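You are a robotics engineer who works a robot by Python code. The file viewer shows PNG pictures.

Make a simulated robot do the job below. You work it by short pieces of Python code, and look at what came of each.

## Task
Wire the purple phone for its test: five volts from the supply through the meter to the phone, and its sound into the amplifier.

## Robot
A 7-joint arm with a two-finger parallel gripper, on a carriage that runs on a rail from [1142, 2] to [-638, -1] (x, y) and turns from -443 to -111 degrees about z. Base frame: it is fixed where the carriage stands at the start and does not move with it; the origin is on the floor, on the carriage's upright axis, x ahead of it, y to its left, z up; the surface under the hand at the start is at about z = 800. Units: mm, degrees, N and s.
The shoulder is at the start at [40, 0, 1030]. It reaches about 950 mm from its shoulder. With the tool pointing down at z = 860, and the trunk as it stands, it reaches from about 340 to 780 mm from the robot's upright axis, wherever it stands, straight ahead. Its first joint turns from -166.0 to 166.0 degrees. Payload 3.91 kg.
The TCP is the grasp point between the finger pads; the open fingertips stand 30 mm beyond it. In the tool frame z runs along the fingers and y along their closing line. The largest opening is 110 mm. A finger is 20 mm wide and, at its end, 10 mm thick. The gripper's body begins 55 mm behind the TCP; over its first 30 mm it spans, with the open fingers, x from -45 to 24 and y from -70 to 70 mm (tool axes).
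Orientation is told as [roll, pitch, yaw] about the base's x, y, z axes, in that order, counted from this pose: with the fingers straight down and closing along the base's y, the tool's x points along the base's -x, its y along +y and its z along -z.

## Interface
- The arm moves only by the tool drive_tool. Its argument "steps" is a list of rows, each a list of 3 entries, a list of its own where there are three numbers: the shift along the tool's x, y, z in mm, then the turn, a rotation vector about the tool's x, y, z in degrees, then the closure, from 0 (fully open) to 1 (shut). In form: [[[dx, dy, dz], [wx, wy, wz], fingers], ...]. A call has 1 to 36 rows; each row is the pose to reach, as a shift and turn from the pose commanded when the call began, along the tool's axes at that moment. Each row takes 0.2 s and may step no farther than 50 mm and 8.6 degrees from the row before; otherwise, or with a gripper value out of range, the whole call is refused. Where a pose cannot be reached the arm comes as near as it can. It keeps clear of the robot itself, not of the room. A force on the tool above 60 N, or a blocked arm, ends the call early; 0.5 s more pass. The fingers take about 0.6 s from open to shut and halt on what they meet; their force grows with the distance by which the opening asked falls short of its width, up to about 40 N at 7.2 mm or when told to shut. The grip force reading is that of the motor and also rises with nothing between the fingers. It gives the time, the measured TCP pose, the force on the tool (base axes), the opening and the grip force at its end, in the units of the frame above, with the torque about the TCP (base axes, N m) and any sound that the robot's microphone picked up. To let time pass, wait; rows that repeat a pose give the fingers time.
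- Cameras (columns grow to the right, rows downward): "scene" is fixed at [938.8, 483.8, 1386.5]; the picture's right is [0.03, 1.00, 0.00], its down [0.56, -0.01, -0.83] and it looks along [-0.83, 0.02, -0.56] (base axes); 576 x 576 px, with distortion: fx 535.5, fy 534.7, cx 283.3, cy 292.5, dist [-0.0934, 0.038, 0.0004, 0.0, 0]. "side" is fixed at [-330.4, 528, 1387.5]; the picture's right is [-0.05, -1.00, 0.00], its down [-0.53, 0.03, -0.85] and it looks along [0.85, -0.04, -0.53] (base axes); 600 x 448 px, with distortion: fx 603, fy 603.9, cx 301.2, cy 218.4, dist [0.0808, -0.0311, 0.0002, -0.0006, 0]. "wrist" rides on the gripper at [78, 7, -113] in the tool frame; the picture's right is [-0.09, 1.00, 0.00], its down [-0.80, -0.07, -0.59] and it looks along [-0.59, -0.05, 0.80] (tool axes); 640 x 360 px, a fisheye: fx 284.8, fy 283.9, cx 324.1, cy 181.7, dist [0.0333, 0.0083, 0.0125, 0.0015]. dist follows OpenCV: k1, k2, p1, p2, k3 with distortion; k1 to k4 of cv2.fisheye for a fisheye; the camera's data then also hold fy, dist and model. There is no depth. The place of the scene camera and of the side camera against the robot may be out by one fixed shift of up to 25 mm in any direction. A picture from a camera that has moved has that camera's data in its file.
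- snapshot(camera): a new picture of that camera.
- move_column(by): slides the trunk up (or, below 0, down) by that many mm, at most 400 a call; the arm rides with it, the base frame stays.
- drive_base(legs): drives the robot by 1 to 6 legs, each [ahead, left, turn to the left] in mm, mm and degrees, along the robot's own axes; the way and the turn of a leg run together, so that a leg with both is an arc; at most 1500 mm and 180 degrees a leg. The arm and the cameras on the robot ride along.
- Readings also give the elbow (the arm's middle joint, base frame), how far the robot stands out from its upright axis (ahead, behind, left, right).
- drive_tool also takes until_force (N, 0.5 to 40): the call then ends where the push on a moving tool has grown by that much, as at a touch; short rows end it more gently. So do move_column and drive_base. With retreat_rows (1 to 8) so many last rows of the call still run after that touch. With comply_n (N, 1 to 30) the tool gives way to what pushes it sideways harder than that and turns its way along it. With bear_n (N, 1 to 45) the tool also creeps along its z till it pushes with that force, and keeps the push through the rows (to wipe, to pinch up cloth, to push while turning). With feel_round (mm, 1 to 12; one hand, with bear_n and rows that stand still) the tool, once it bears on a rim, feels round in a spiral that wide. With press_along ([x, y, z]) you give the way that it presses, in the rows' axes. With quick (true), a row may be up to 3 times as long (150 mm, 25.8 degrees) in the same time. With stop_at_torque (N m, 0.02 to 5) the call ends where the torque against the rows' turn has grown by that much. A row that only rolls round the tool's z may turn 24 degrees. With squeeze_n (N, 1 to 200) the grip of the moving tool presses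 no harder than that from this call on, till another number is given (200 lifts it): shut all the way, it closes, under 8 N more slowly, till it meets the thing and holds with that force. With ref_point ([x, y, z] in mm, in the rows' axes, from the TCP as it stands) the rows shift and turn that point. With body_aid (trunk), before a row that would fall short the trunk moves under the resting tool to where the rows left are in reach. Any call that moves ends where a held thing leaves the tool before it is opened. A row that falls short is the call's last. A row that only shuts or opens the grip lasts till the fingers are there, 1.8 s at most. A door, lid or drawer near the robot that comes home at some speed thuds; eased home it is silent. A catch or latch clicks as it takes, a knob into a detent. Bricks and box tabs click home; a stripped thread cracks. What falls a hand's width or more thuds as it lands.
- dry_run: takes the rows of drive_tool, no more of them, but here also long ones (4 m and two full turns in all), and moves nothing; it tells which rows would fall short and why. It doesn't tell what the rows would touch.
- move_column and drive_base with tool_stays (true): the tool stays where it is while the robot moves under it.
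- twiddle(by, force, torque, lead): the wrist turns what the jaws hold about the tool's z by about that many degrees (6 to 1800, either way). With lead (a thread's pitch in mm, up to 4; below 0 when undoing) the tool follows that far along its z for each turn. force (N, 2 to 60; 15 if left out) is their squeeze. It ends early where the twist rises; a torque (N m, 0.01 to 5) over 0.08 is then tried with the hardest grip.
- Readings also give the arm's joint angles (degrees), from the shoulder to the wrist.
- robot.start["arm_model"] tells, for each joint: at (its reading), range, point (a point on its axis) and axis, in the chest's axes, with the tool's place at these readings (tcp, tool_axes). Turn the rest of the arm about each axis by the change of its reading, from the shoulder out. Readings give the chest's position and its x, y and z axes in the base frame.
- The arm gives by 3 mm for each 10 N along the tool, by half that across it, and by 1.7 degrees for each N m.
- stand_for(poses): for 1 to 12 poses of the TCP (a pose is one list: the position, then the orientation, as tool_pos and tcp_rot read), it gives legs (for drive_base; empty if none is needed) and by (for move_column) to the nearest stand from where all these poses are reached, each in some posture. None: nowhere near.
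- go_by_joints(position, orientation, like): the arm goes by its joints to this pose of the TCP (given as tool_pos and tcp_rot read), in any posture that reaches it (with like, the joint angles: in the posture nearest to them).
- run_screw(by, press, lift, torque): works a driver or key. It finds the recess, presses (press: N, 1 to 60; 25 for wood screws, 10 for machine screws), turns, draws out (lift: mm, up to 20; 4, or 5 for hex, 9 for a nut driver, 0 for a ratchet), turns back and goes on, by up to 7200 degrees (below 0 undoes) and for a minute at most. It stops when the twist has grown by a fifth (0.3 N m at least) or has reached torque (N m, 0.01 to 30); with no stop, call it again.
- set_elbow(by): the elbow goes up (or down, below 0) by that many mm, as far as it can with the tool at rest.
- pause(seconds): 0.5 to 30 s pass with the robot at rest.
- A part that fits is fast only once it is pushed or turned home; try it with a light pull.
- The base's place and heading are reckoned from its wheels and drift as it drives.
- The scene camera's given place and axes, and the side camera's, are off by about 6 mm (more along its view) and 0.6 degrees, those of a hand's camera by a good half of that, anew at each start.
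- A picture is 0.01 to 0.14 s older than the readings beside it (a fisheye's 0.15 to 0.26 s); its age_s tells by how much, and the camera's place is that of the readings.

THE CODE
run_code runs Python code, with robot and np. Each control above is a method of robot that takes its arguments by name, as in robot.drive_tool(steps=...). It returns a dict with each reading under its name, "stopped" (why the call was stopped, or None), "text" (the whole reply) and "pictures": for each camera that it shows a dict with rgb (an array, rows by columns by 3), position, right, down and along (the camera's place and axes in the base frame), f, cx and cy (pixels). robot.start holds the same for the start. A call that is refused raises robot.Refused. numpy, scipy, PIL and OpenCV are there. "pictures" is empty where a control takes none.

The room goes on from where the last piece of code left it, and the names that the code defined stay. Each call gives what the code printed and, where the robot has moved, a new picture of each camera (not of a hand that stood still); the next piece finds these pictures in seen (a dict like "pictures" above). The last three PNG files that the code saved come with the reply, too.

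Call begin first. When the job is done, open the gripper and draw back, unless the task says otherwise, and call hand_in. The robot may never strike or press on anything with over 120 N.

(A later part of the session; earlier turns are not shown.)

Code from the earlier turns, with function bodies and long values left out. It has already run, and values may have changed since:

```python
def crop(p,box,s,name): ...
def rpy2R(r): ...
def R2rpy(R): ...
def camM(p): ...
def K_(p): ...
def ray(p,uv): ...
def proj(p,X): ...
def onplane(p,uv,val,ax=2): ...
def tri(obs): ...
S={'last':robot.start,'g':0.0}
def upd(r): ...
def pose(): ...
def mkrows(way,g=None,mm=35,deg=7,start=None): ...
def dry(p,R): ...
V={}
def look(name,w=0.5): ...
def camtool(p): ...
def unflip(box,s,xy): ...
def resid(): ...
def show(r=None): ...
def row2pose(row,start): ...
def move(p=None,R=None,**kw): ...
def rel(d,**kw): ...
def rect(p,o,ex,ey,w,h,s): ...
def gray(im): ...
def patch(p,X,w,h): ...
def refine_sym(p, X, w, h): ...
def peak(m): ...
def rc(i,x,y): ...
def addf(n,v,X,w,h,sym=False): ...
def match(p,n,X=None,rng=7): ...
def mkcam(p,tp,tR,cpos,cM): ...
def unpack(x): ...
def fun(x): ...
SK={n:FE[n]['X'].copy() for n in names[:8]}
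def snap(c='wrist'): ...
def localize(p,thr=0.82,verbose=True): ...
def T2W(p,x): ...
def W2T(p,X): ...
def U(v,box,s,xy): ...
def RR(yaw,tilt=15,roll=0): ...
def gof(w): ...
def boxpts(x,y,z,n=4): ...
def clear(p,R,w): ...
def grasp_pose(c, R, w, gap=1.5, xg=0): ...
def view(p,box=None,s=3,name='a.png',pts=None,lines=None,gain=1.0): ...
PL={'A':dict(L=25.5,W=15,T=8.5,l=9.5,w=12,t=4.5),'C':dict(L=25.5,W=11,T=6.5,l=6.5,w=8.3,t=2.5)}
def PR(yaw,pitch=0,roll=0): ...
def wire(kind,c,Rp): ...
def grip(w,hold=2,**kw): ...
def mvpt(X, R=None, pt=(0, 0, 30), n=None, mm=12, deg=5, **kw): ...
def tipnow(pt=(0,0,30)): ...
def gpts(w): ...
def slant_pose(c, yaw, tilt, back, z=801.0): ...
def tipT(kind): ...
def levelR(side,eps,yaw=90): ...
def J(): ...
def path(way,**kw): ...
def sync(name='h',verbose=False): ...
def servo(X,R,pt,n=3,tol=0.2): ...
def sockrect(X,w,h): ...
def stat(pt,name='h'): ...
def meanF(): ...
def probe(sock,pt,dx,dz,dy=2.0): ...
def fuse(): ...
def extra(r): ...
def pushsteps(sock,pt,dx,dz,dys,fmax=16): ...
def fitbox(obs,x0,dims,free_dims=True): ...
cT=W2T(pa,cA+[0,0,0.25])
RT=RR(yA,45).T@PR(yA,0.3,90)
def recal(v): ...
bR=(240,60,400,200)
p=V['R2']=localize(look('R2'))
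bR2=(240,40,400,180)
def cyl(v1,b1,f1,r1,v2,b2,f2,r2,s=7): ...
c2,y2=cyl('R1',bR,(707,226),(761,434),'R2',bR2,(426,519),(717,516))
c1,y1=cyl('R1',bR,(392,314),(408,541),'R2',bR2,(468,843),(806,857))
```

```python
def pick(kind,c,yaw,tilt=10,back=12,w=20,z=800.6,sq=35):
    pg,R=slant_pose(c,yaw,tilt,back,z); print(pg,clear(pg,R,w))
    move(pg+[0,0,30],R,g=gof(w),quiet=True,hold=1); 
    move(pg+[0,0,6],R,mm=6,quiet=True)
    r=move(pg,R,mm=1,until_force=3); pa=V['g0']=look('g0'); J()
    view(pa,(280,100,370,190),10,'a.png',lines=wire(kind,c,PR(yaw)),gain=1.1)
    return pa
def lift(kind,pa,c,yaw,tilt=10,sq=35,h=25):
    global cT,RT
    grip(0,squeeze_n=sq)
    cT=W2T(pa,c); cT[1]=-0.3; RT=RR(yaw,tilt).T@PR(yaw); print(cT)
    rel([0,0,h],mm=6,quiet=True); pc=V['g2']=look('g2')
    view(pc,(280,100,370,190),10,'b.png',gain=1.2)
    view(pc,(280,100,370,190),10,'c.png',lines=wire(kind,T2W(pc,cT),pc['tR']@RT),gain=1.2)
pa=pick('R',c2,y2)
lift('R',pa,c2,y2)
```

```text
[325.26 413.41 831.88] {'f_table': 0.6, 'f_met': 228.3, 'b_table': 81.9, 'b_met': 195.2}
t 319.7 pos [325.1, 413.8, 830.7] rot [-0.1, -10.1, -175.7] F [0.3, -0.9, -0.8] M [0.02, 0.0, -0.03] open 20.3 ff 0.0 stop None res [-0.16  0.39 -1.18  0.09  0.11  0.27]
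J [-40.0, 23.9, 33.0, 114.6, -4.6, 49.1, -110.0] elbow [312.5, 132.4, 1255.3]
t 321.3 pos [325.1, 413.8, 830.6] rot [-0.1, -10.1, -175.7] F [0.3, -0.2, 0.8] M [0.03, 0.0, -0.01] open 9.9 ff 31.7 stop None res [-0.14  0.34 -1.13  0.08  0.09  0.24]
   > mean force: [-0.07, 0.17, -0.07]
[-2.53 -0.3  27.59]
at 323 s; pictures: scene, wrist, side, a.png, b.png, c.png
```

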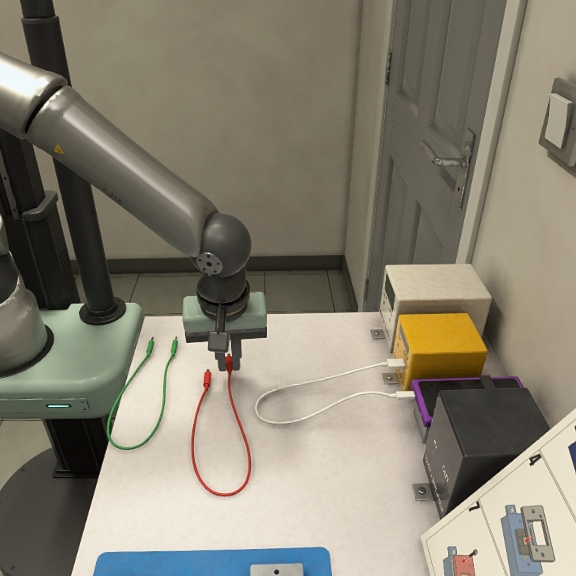

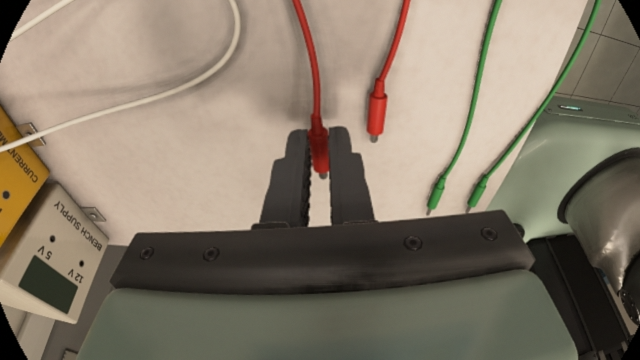

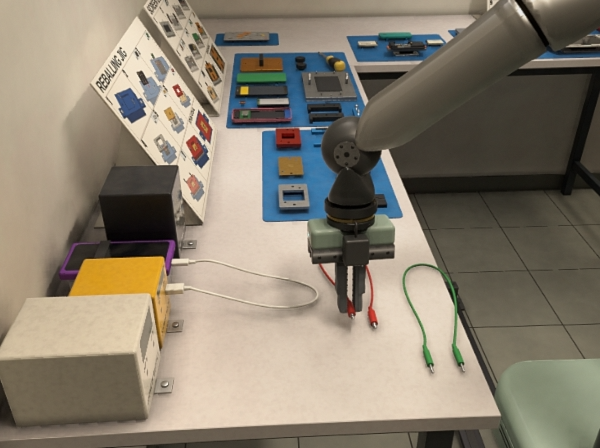

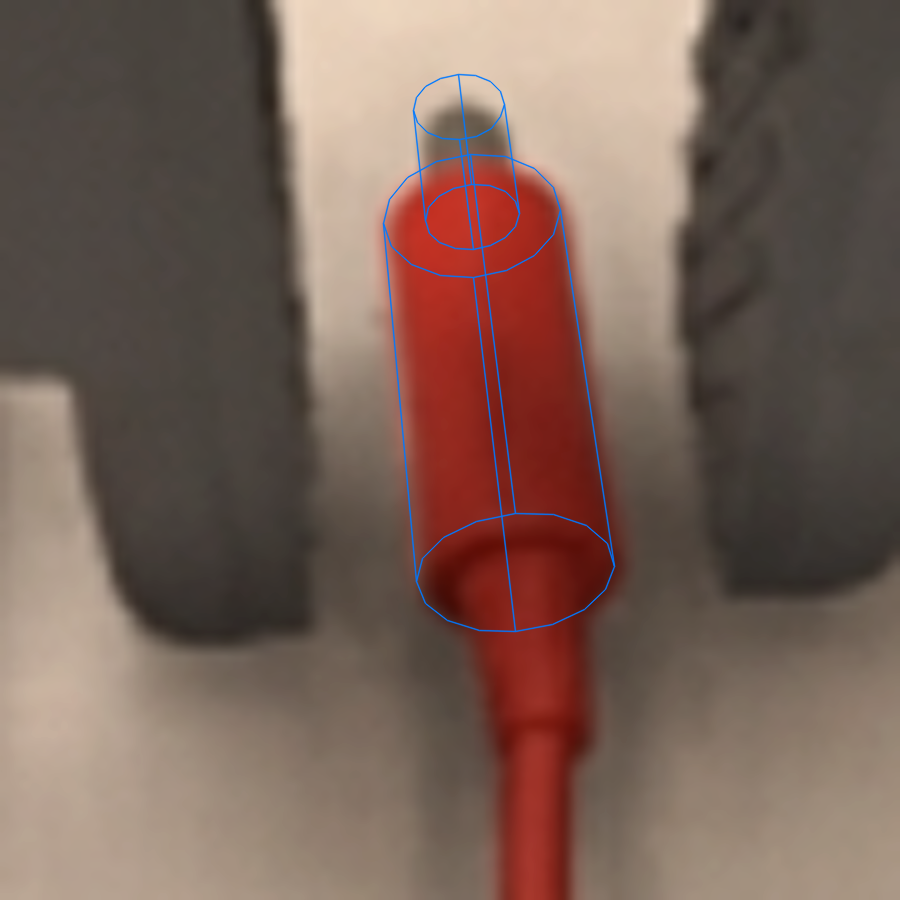

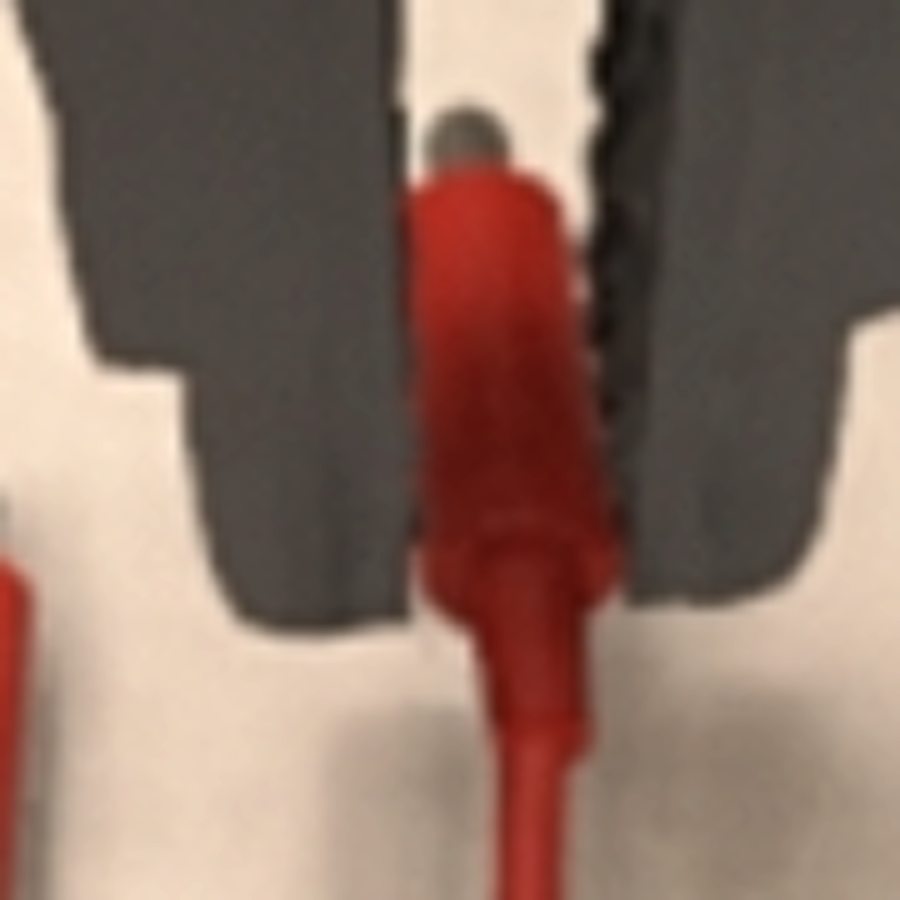

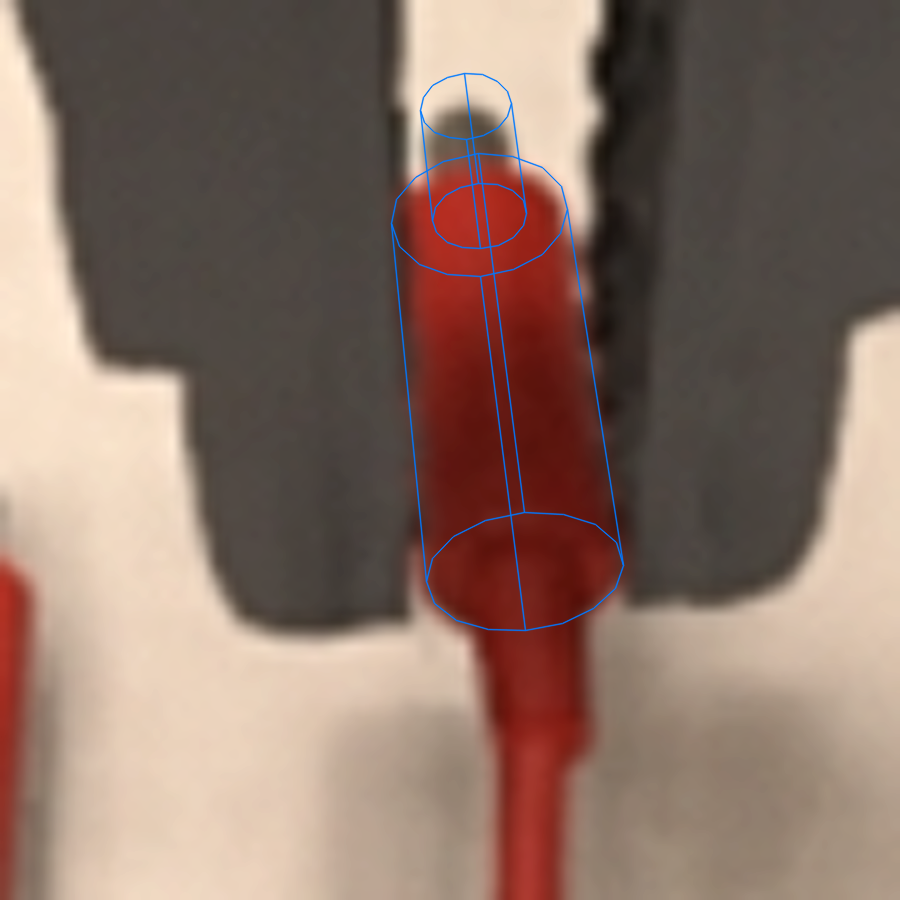

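```python
cT=cT-0.35*RT[:,2]-0.3*RT[:,0]; tR_=tipT('R')
Ri=PR(90)@RT.T; print(clear(SK['mI']+[0,9.3,0]-Ri@tR_,Ri,10))
mvpt([280,440,865],RR(165,10),pt=tR_,quiet=True,mm=10,deg=4)
mvpt([275,550,870],RR(120,10),pt=tR_,quiet=True,mm=10,deg=4)
mvpt([304,645,855],Ri,pt=tR_,quiet=True,mm=10,deg=4); J()
p=sync('h',True)
p=servo(SK['mI']+[0,-3,0],Ri,tR_,n=2)
def sockcirc(X,d): 
    c=[X+[np.cos(a)*d/2,0,np.sin(a)*d/2] for a in np.linspace(0,2*np.pi,17)]; return list(zip(c[:-1],c[1:]))
view(p,(280,120,370,210),10,'a.png',gain=1.5)
view(p,(280,120,370,210),10,'b.png',lines=wire('R',T2W(p,cT),p['tR']@RT)+sockcirc(SK['mI'],6),gain=1.5)
```

```text
{'f_table': 44.8, 'f_met': 4.8, 'b_table': 126.1, 'b_sup': 23.7}
J [-72.0, 36.1, 10.5, 80.3, -5.7, 54.5, -7.1] elbow [261.1, 243.5, 1206.5]
loc n 20 corr [-0.58  0.7  -0.65 -0.02 -0.03  0.03] rms 0.13 tp [303.08 616.3  881.41] rpy [-0.13 -9.88 90.08] tp-cmd [-0.6   0.61 -0.64]
err [-0.27  0.04  0.49] [-0.13 -0.11  0.1 ]
err [ 0.22  0.2  -0.04] [0.32 0.38 0.11]
at 334 s; pictures: scene, wrist, side, a.png, b.png
```

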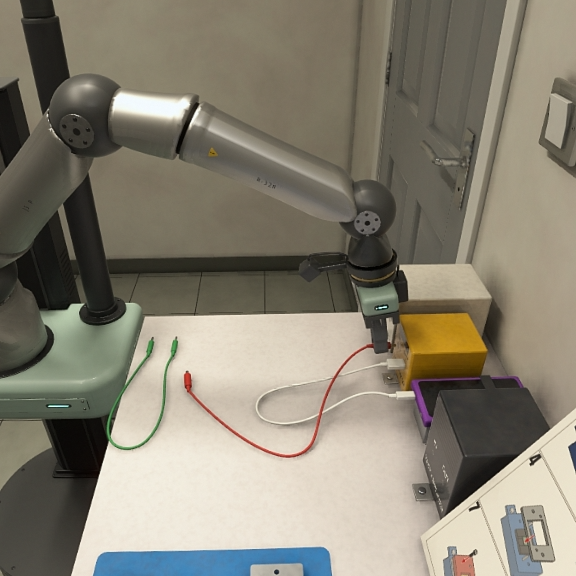

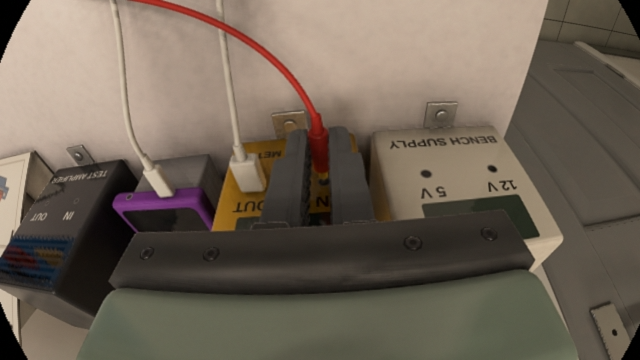

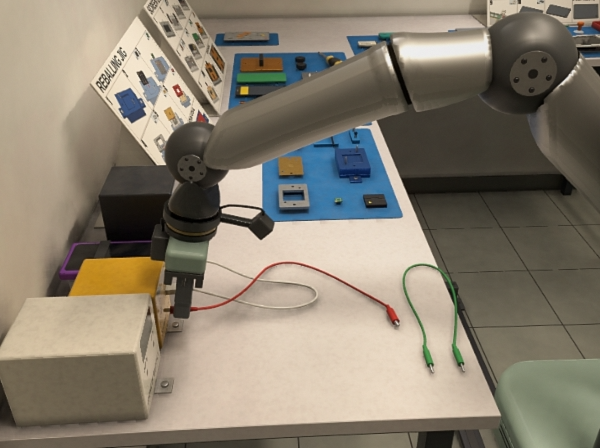

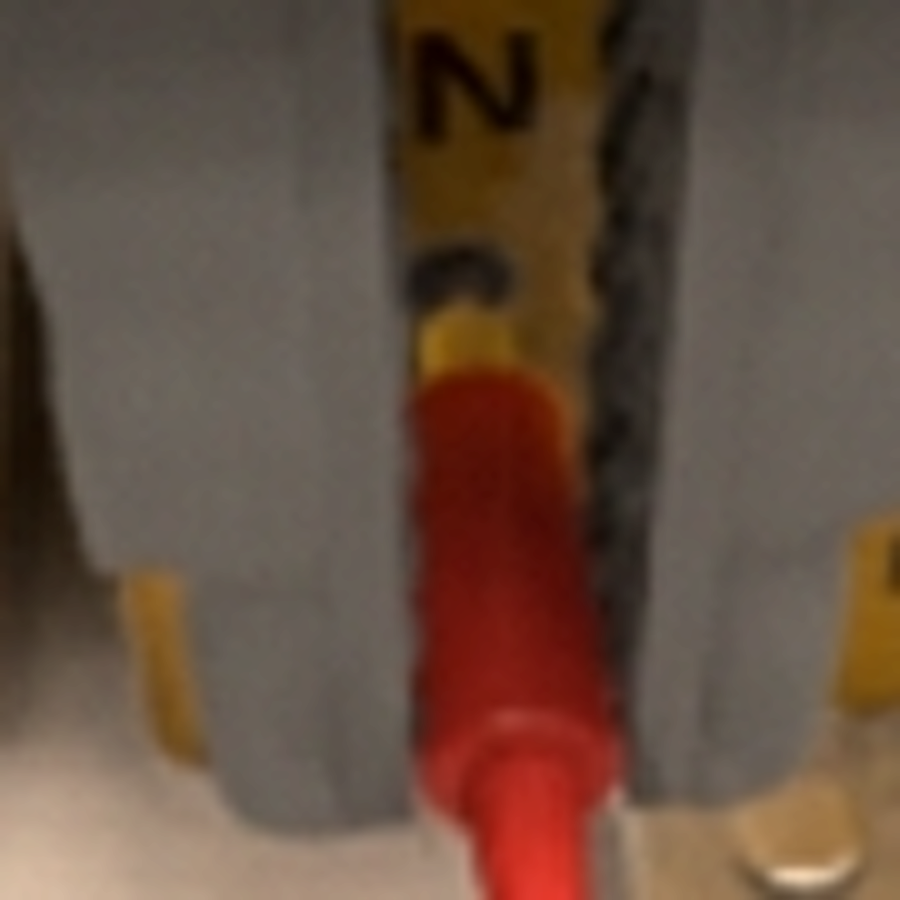

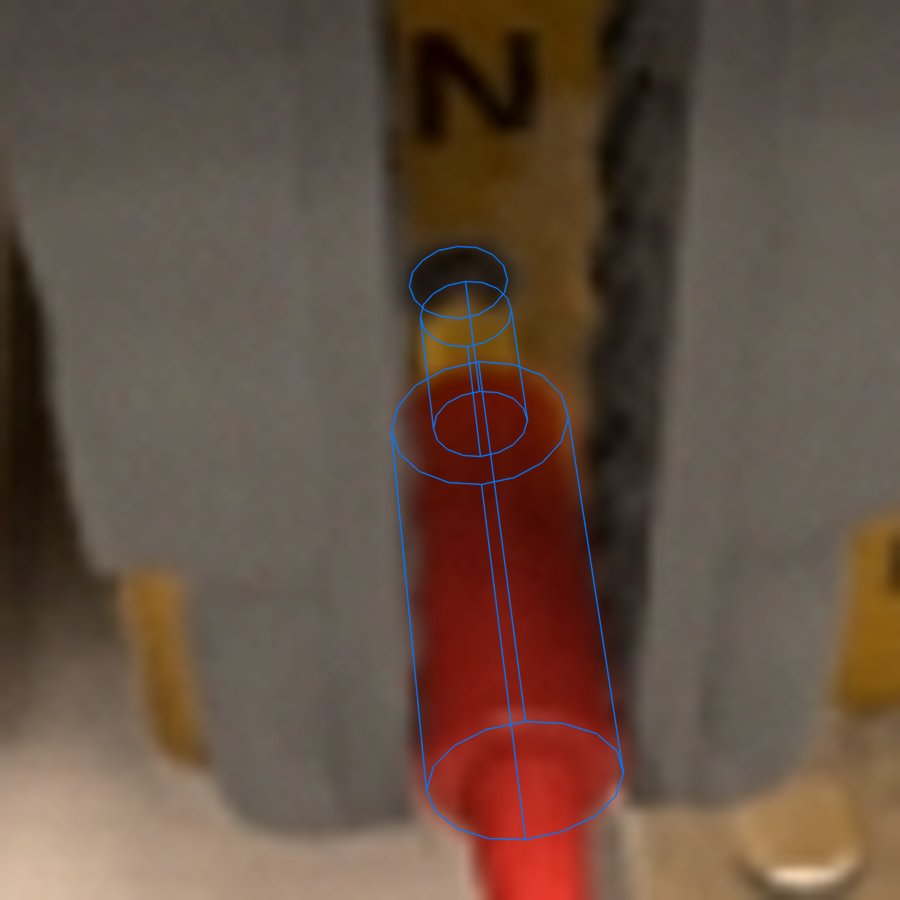

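```python
S['nofilt']=True
p=pushsteps(SK['mI'],tR_,0,0.1,[-1,1,2.5,4,5.5,7,8,9,10,11,12,13,14,15],fmax=17)
view(p,(280,120,370,210),10,'a.png',gain=1.5)
crop(snap('scene'),(350,310,430,380),12,'c.png')
```

```text
-1 tip [ 0.23 -1.8  -0.15] read [ 0.8  -2.7   0.77] F [-0.12  0.1  -0.38] open 9.9 [] []
1 tip [0.16 0.51 0.37] read [-0.56 -0.26  1.32] F [-0.36 -0.36  0.73] open 9.9 [] []
2.5 tip [0.12 1.1  0.4 ] read [1.09 0.7  0.67] F [-0.49 -1.47  0.14] open 9.9 [] []
4 tip [0.13 2.35 0.4 ] read [-1.05  0.9  -0.73] F [-0.43 -3.41  0.19] open 9.9 [] []
5.5 tip [0.12 3.08 0.39] read [0.75 3.05 0.42] F [-0.25 -5.23  0.67] open 9.8 [] []
7 tip [0.12 4.45 0.38] read [-0.76  4.85  0.52] F [-0.43 -7.79  2.73] open 9.8 [] []
8 tip [0.13 4.75 0.37] read [-0.76  5.15  0.52] F [-0.67 -8.85  2.74] open 9.8 [] []
9 tip [0.14 5.38 0.39] read [0.48 4.76 0.62] F [ -0.94 -10.81   2.73] open 9.8 [] []
10 tip [0.13 5.58 0.38] read [0.48 5.06 0.62] F [ -0.98 -11.6    3.01] open 9.8 [] []
11 tip [0.12 7.64 0.4 ] read [0.28 6.41 0.27] F [ 0.07 -9.17  2.61] open 9.8 [] []
12 tip [0.13 8.51 0.4 ] read [ 0.54  8.26 -0.58] F [-0.19 -9.33  1.35] open 9.8 ['heard: snap'] []
13 tip [0.11 9.51 0.37] read [0.14 8.01 0.27] F [-0.5  -9.13  2.28] open 9.8 [] []
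14 tip [0.11 9.72 0.36] read [0.14 8.26 0.22] F [ -0.57 -11.71   2.31] open 9.8 [] []
15 tip [0.12 9.73 0.34] read [0.19 8.26 0.21] F [ -1.28 -15.32   2.61] open 9.8 [] []
at 349 s; pictures: scene, wrist, side, a.png, c.png
```

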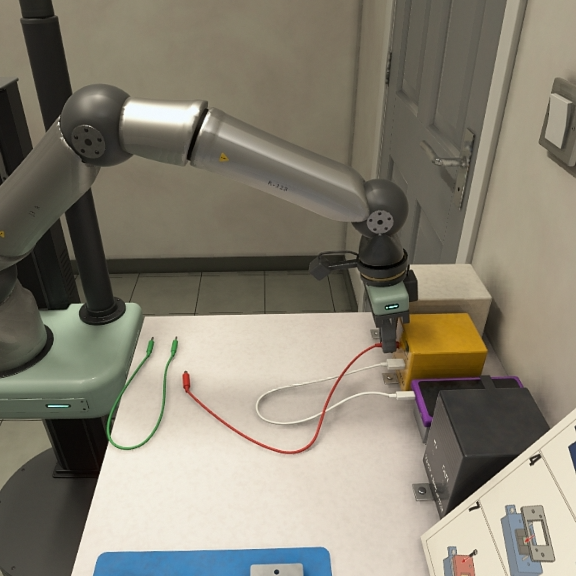

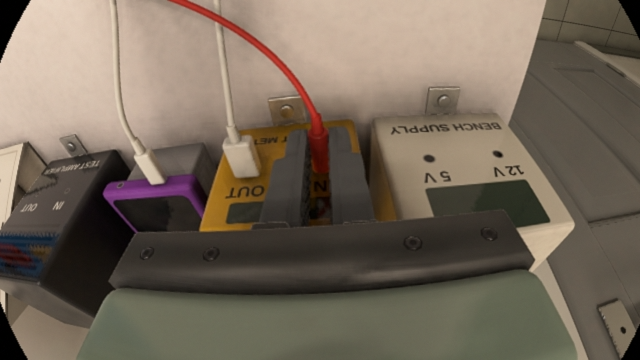

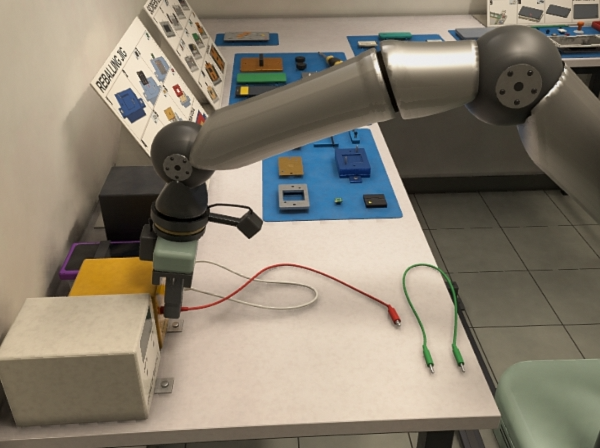

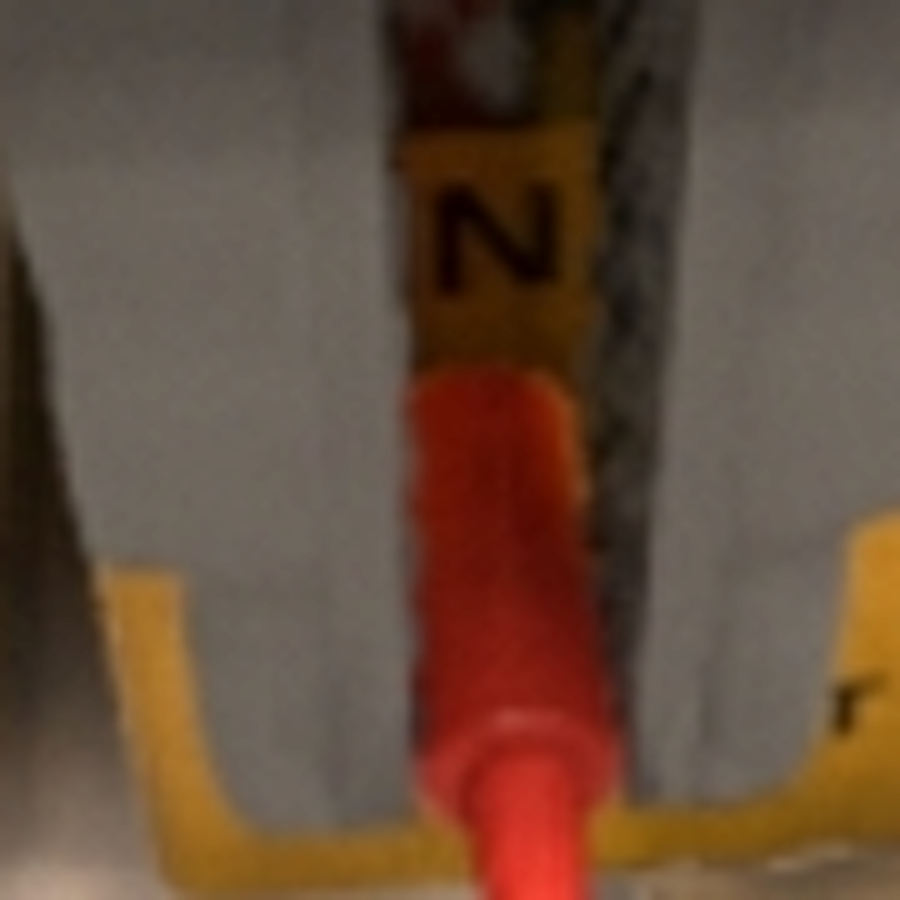

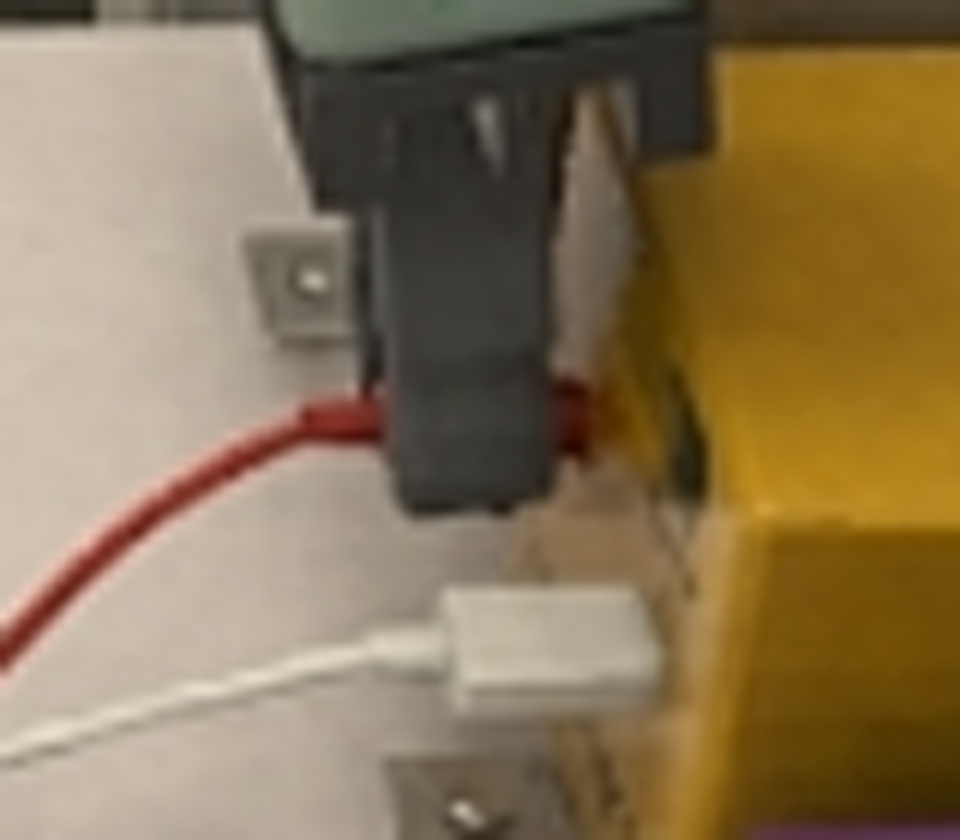

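```python
p=pushsteps(SK['mI'],tR_,0,0.3,[16,12,10,9,12,10.3],fmax=30)
grip(18); S['nofilt']=False
rel([0,-3,45],mm=8,quiet=True)
mvpt([310,560,920],RR(110,10),g=gof(80),quiet=True,mm=25); p=sync('h',True)
mvpt([335,360,880],RR(190,0),quiet=True,mm=25); J()
mvpt([335,352,845],quiet=True,mm=15); J()
p=look('R3'); bR=(240,50,400,190); view(p,bR,7,'a.png')
mvpt([325,350,845],RR(130,8),quiet=True,mm=15); J()
p=look('R4'); view(p,bR,7,'b.png')
```

```text
16 tip [0.11 9.75 0.32] read [0.24 8.22 0.06] F [ -1.88 -18.1    2.46] open 9.8 [] []
12 tip [0.11 9.73 0.37] read [0.09 8.35 0.32] F [-0.19 -6.1   2.34] open 9.8 [] []
10 tip [0.11 9.73 0.39] read [0.2  8.3  0.27] F [ 0.35 -0.56 -0.2 ] open 9.8 [] []
9 tip [0.09 9.71 0.38] read [0.19 8.2  0.17] F [ 0.41  2.59 -0.39] open 9.8 [] []
12 tip [0.09 9.72 0.37] read [0.09 8.25 0.22] F [-0.26 -5.    0.14] open 9.8 [] []
10.3 tip [0.09 9.72 0.39] read [0.19 8.2  0.27] F [-1.78 -1.91 -0.17] open 9.8 [] []
t 357.5 pos [307.1, 651.0, 876.9] rot [0.1, -10.0, 89.9] F [-0.2, 0.5, 0.6] M [0.01, -0.02, -0.02] open 17.7 ff 0.1 stop None res [ 1.17  0.01  0.68 -0.32 -0.28 -0.19]
   > mean force: [-0.2, -0.52, 0.01]
loc n 21 corr [-1.12 -0.21 -0.1  -0.03  0.06 -0.01] rms 0.07 tp [310.54 554.67 949.65] rpy [  0.06 -10.   109.98] tp-cmd [-1.23 -0.37  0.09]
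J [-41.5, 6.0, 28.0, 120.4, -3.9, 54.0, -118.1] elbow [230.7, 65.1, 1296.5]
J [-41.6, 8.4, 27.7, 124.4, -5.7, 48.1, -116.8] elbow [243.2, 72.8, 1291.7]
J [-42.0, 5.8, 23.3, 127.6, 6.8, 44.0, -69.5] elbow [231.3, 65.2, 1292.5]
at 369 s; pictures: scene, wrist, side, a.png, b.png
```

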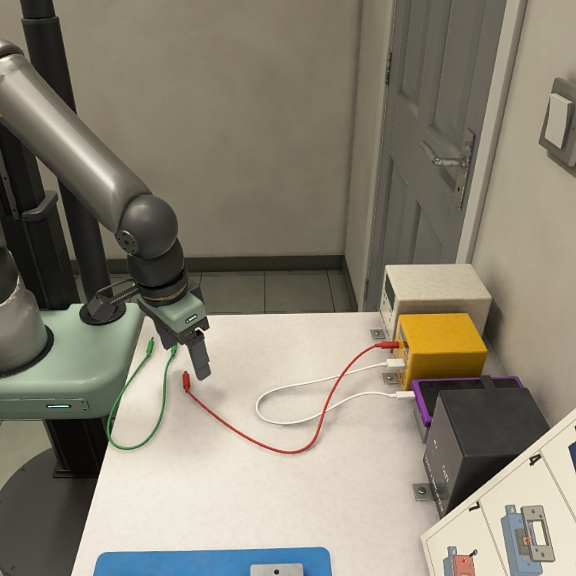

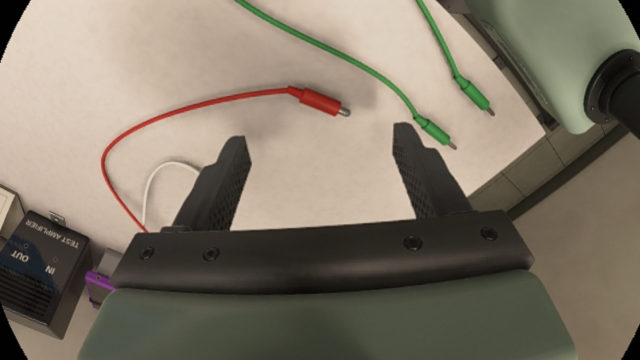

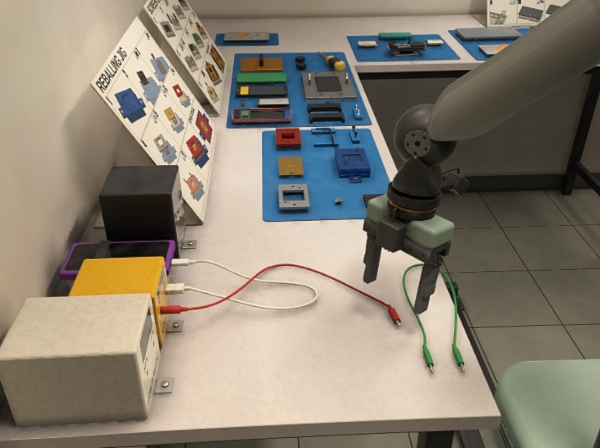

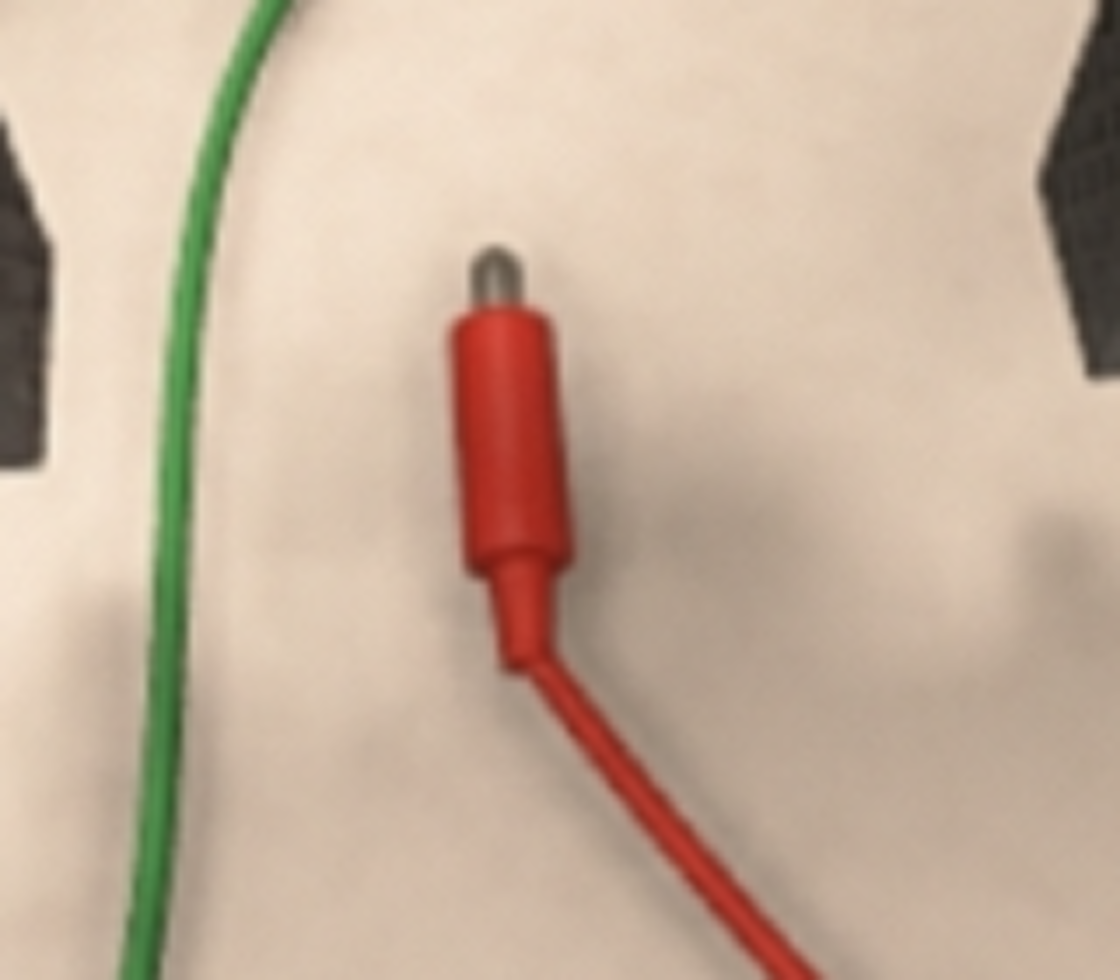

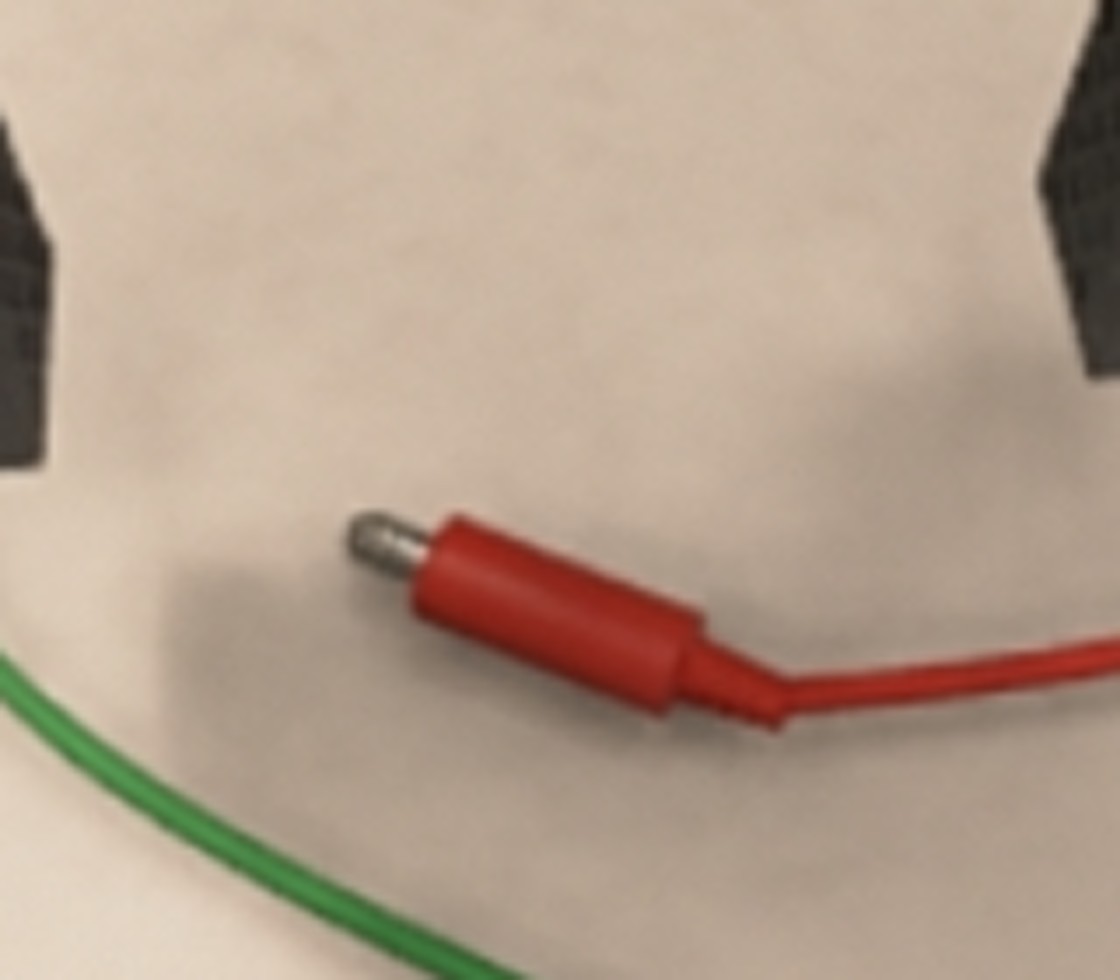

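```python
c1,y1=cyl('R3',bR,(501,330),(520,567),'R4',bR,(437,562),(685,664))
mvpt([c1[0],c1[1],845],RR(y1,10),g=gof(20),quiet=True)
pa=pick('R',c1,y1)
lift('R',pa,c1,y1)
```

```text
c [327.03 346.64 802.72] L 25.949524276806724 yaw 189.30360450694636 pitch 1.0062156037895125 [0.34 0.37] [0.56 0.58]
[334.29 347.83 831.88] {'f_table': 0.6, 'f_met': 292.4, 'b_table': 81.9, 'b_met': 258.1}
t 376.3 pos [335.9, 347.1, 831.4] rot [0.3, -10.2, -170.8] F [0.2, 0.5, -0.8] M [0.0, 0.02, 0.03] open 19.8 ff 0.0 stop None res [ 1.61 -0.73 -0.48 -0.32  0.15 -0.05]
J [-40.0, 15.9, 25.6, 124.2, 2.1, 47.3, -125.7] elbow [281.9, 98.5, 1278.0]
t 378.0 pos [335.8, 347.2, 831.6] rot [0.2, -10.2, -170.8] F [0.7, -0.4, 0.4] M [-0.03, 0.0, 0.01] open 9.4 ff 32.9 stop None res [ 1.31 -0.54 -0.22 -0.19  0.15 -0.06]
   > mean force: [-0.27, 0.06, -0.05]
[-2.69 -0.3  29.97]
at 380 s; pictures: scene, wrist, side, a.png, b.png, c.png
```

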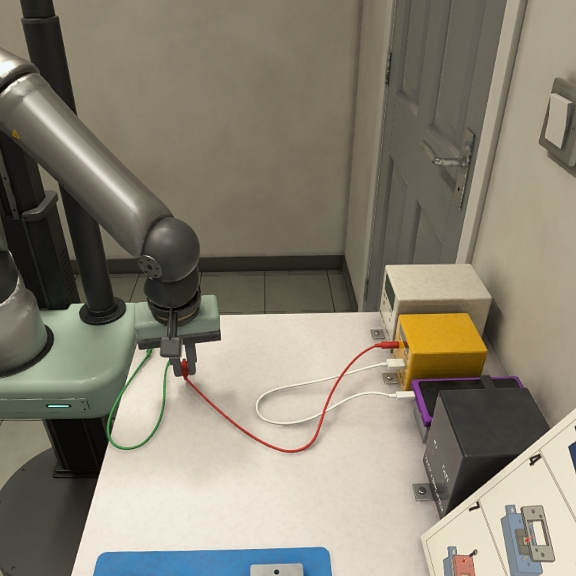

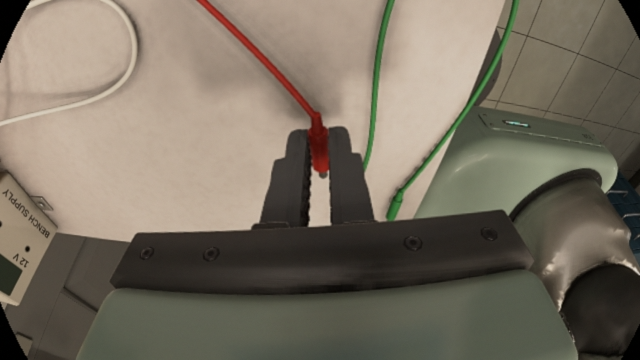

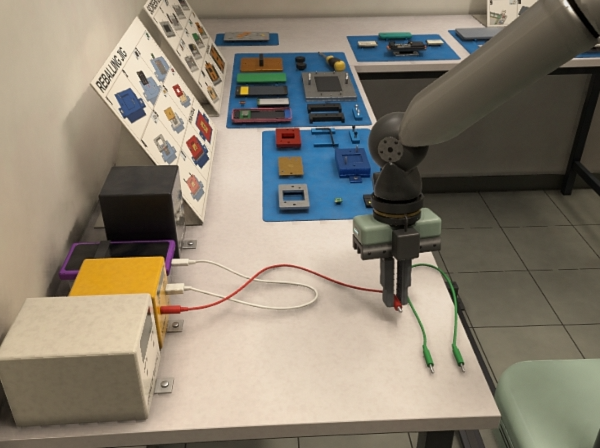

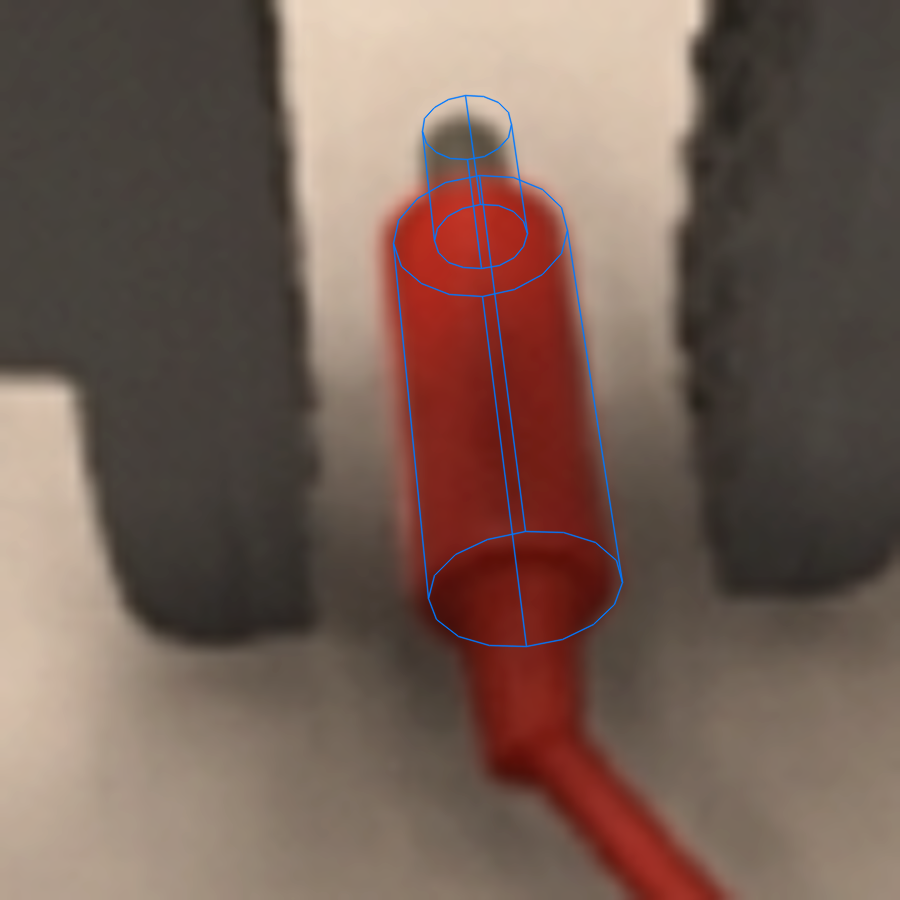

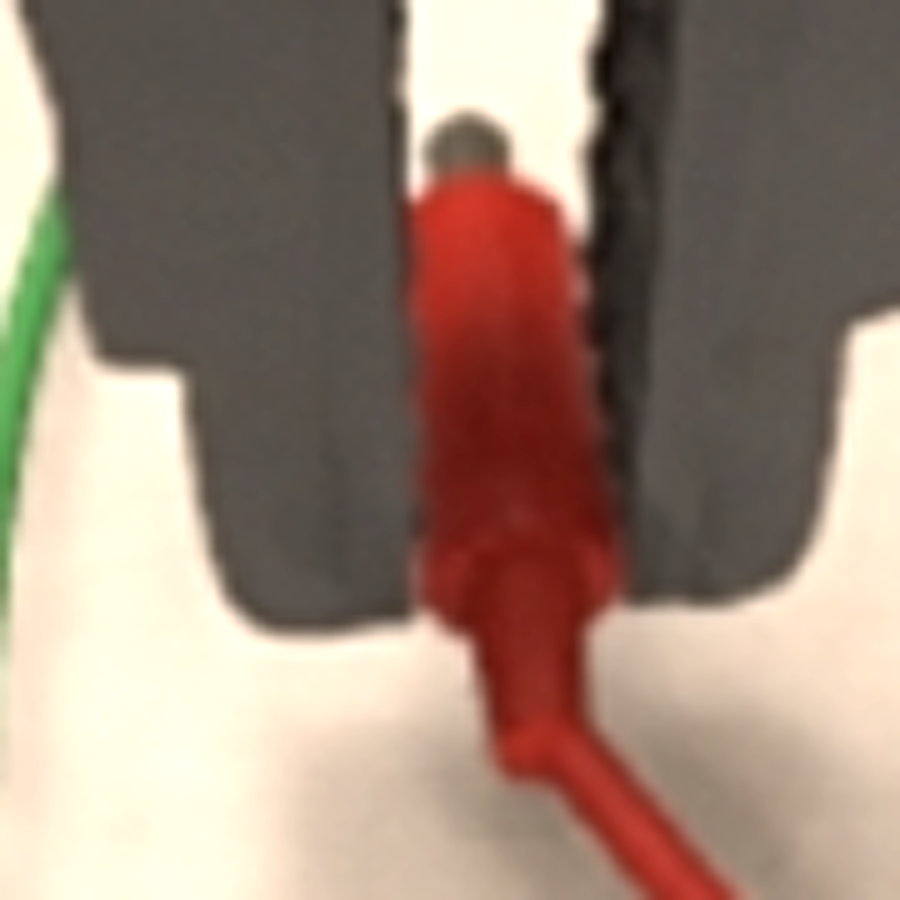

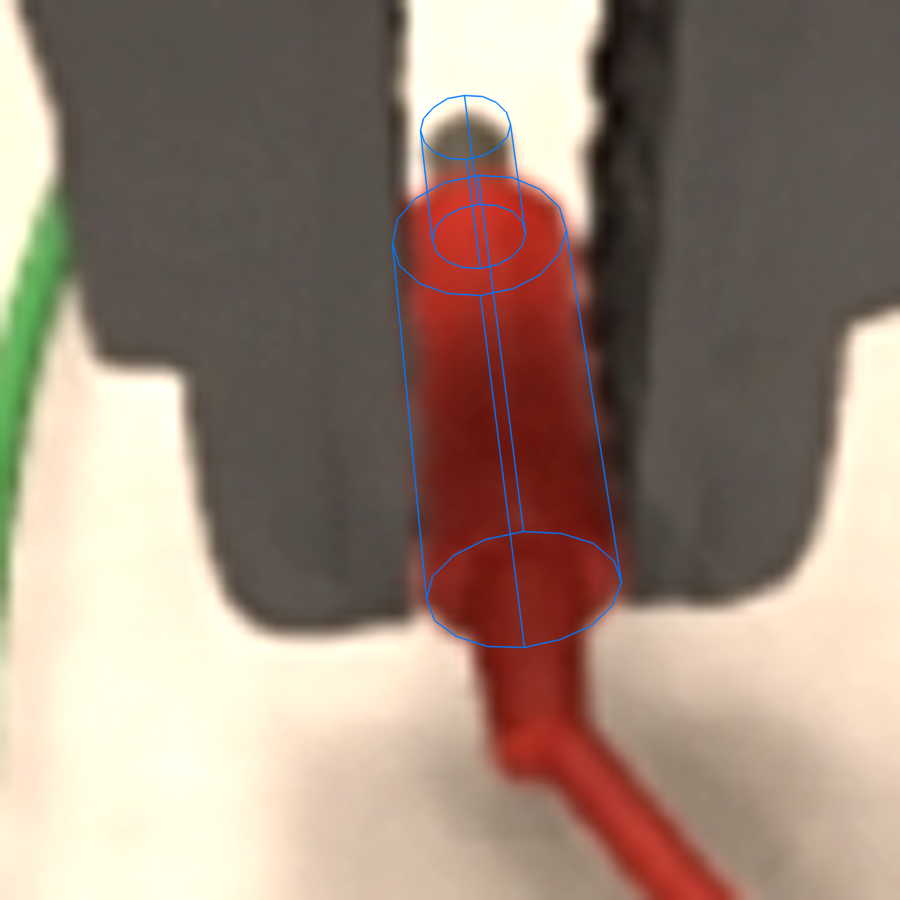

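```python
cT=np.array([-1.75,-0.25,28.55]); tR_=tipT('R')
Ri=PR(90)@RT.T; print(clear(SK['s5']+[0,9.8,0]-Ri@tR_,Ri,10))
mvpt([265,420,850],RR(160,10),pt=tR_,quiet=True,mm=10,deg=4)
mvpt([230,540,860],RR(120,10),pt=tR_,quiet=True,mm=10,deg=4)
mvpt([241,645,853],Ri,pt=tR_,quiet=True,mm=10,deg=4); J()
p=sync('h',True)
p=servo(SK['s5']+[0,-3,0],Ri,tR_,n=2); show()
view(p,(280,120,370,210),10,'a.png',gain=1.3)
view(p,(280,120,370,210),10,'b.png',lines=wire('R',T2W(p,cT),p['tR']@RT)+sockcirc(SK['s5'],6),gain=1.3)
view(p,(200,80,460,240),4,'c.png',gain=1.3)
```

```text
{'f_table': 45.5, 'f_sup': 3.9, 'b_table': 126.8, 'b_sup': 24.3}
J [-80.8, 34.2, 6.0, 83.3, -3.6, 52.4, -2.6] elbow [224.4, 240.8, 1213.8]
loc n 17 corr [ 0.58  0.22 -0.15  0.27 -0.02  0.  ] rms 0.06 tp [241.29 615.94 880.72] rpy [ -0.16 -10.41  90.09] tp-cmd [ 0.53 -0.   -0.09]
err [-0.59  0.46 -0.07] [-0.1  -0.16  0.05]
err [-0.07 -0.61 -0.06] [-0.07  0.35  0.05]
t 391.3 pos [241.7, 637.4, 876.8] rot [0.2, -9.7, 90.0] F [-1.1, 0.0, 0.7] M [-0.01, 0.0, 0.0] open 9.4 ff 33.0 stop None res [-0.03 -0.22  0.06 -0.23 -0.15 -0.02]
   > mean force: [-0.27, -0.04, 0.01]
at 391 s; pictures: scene, wrist, side, a.png, b.png, c.png
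```

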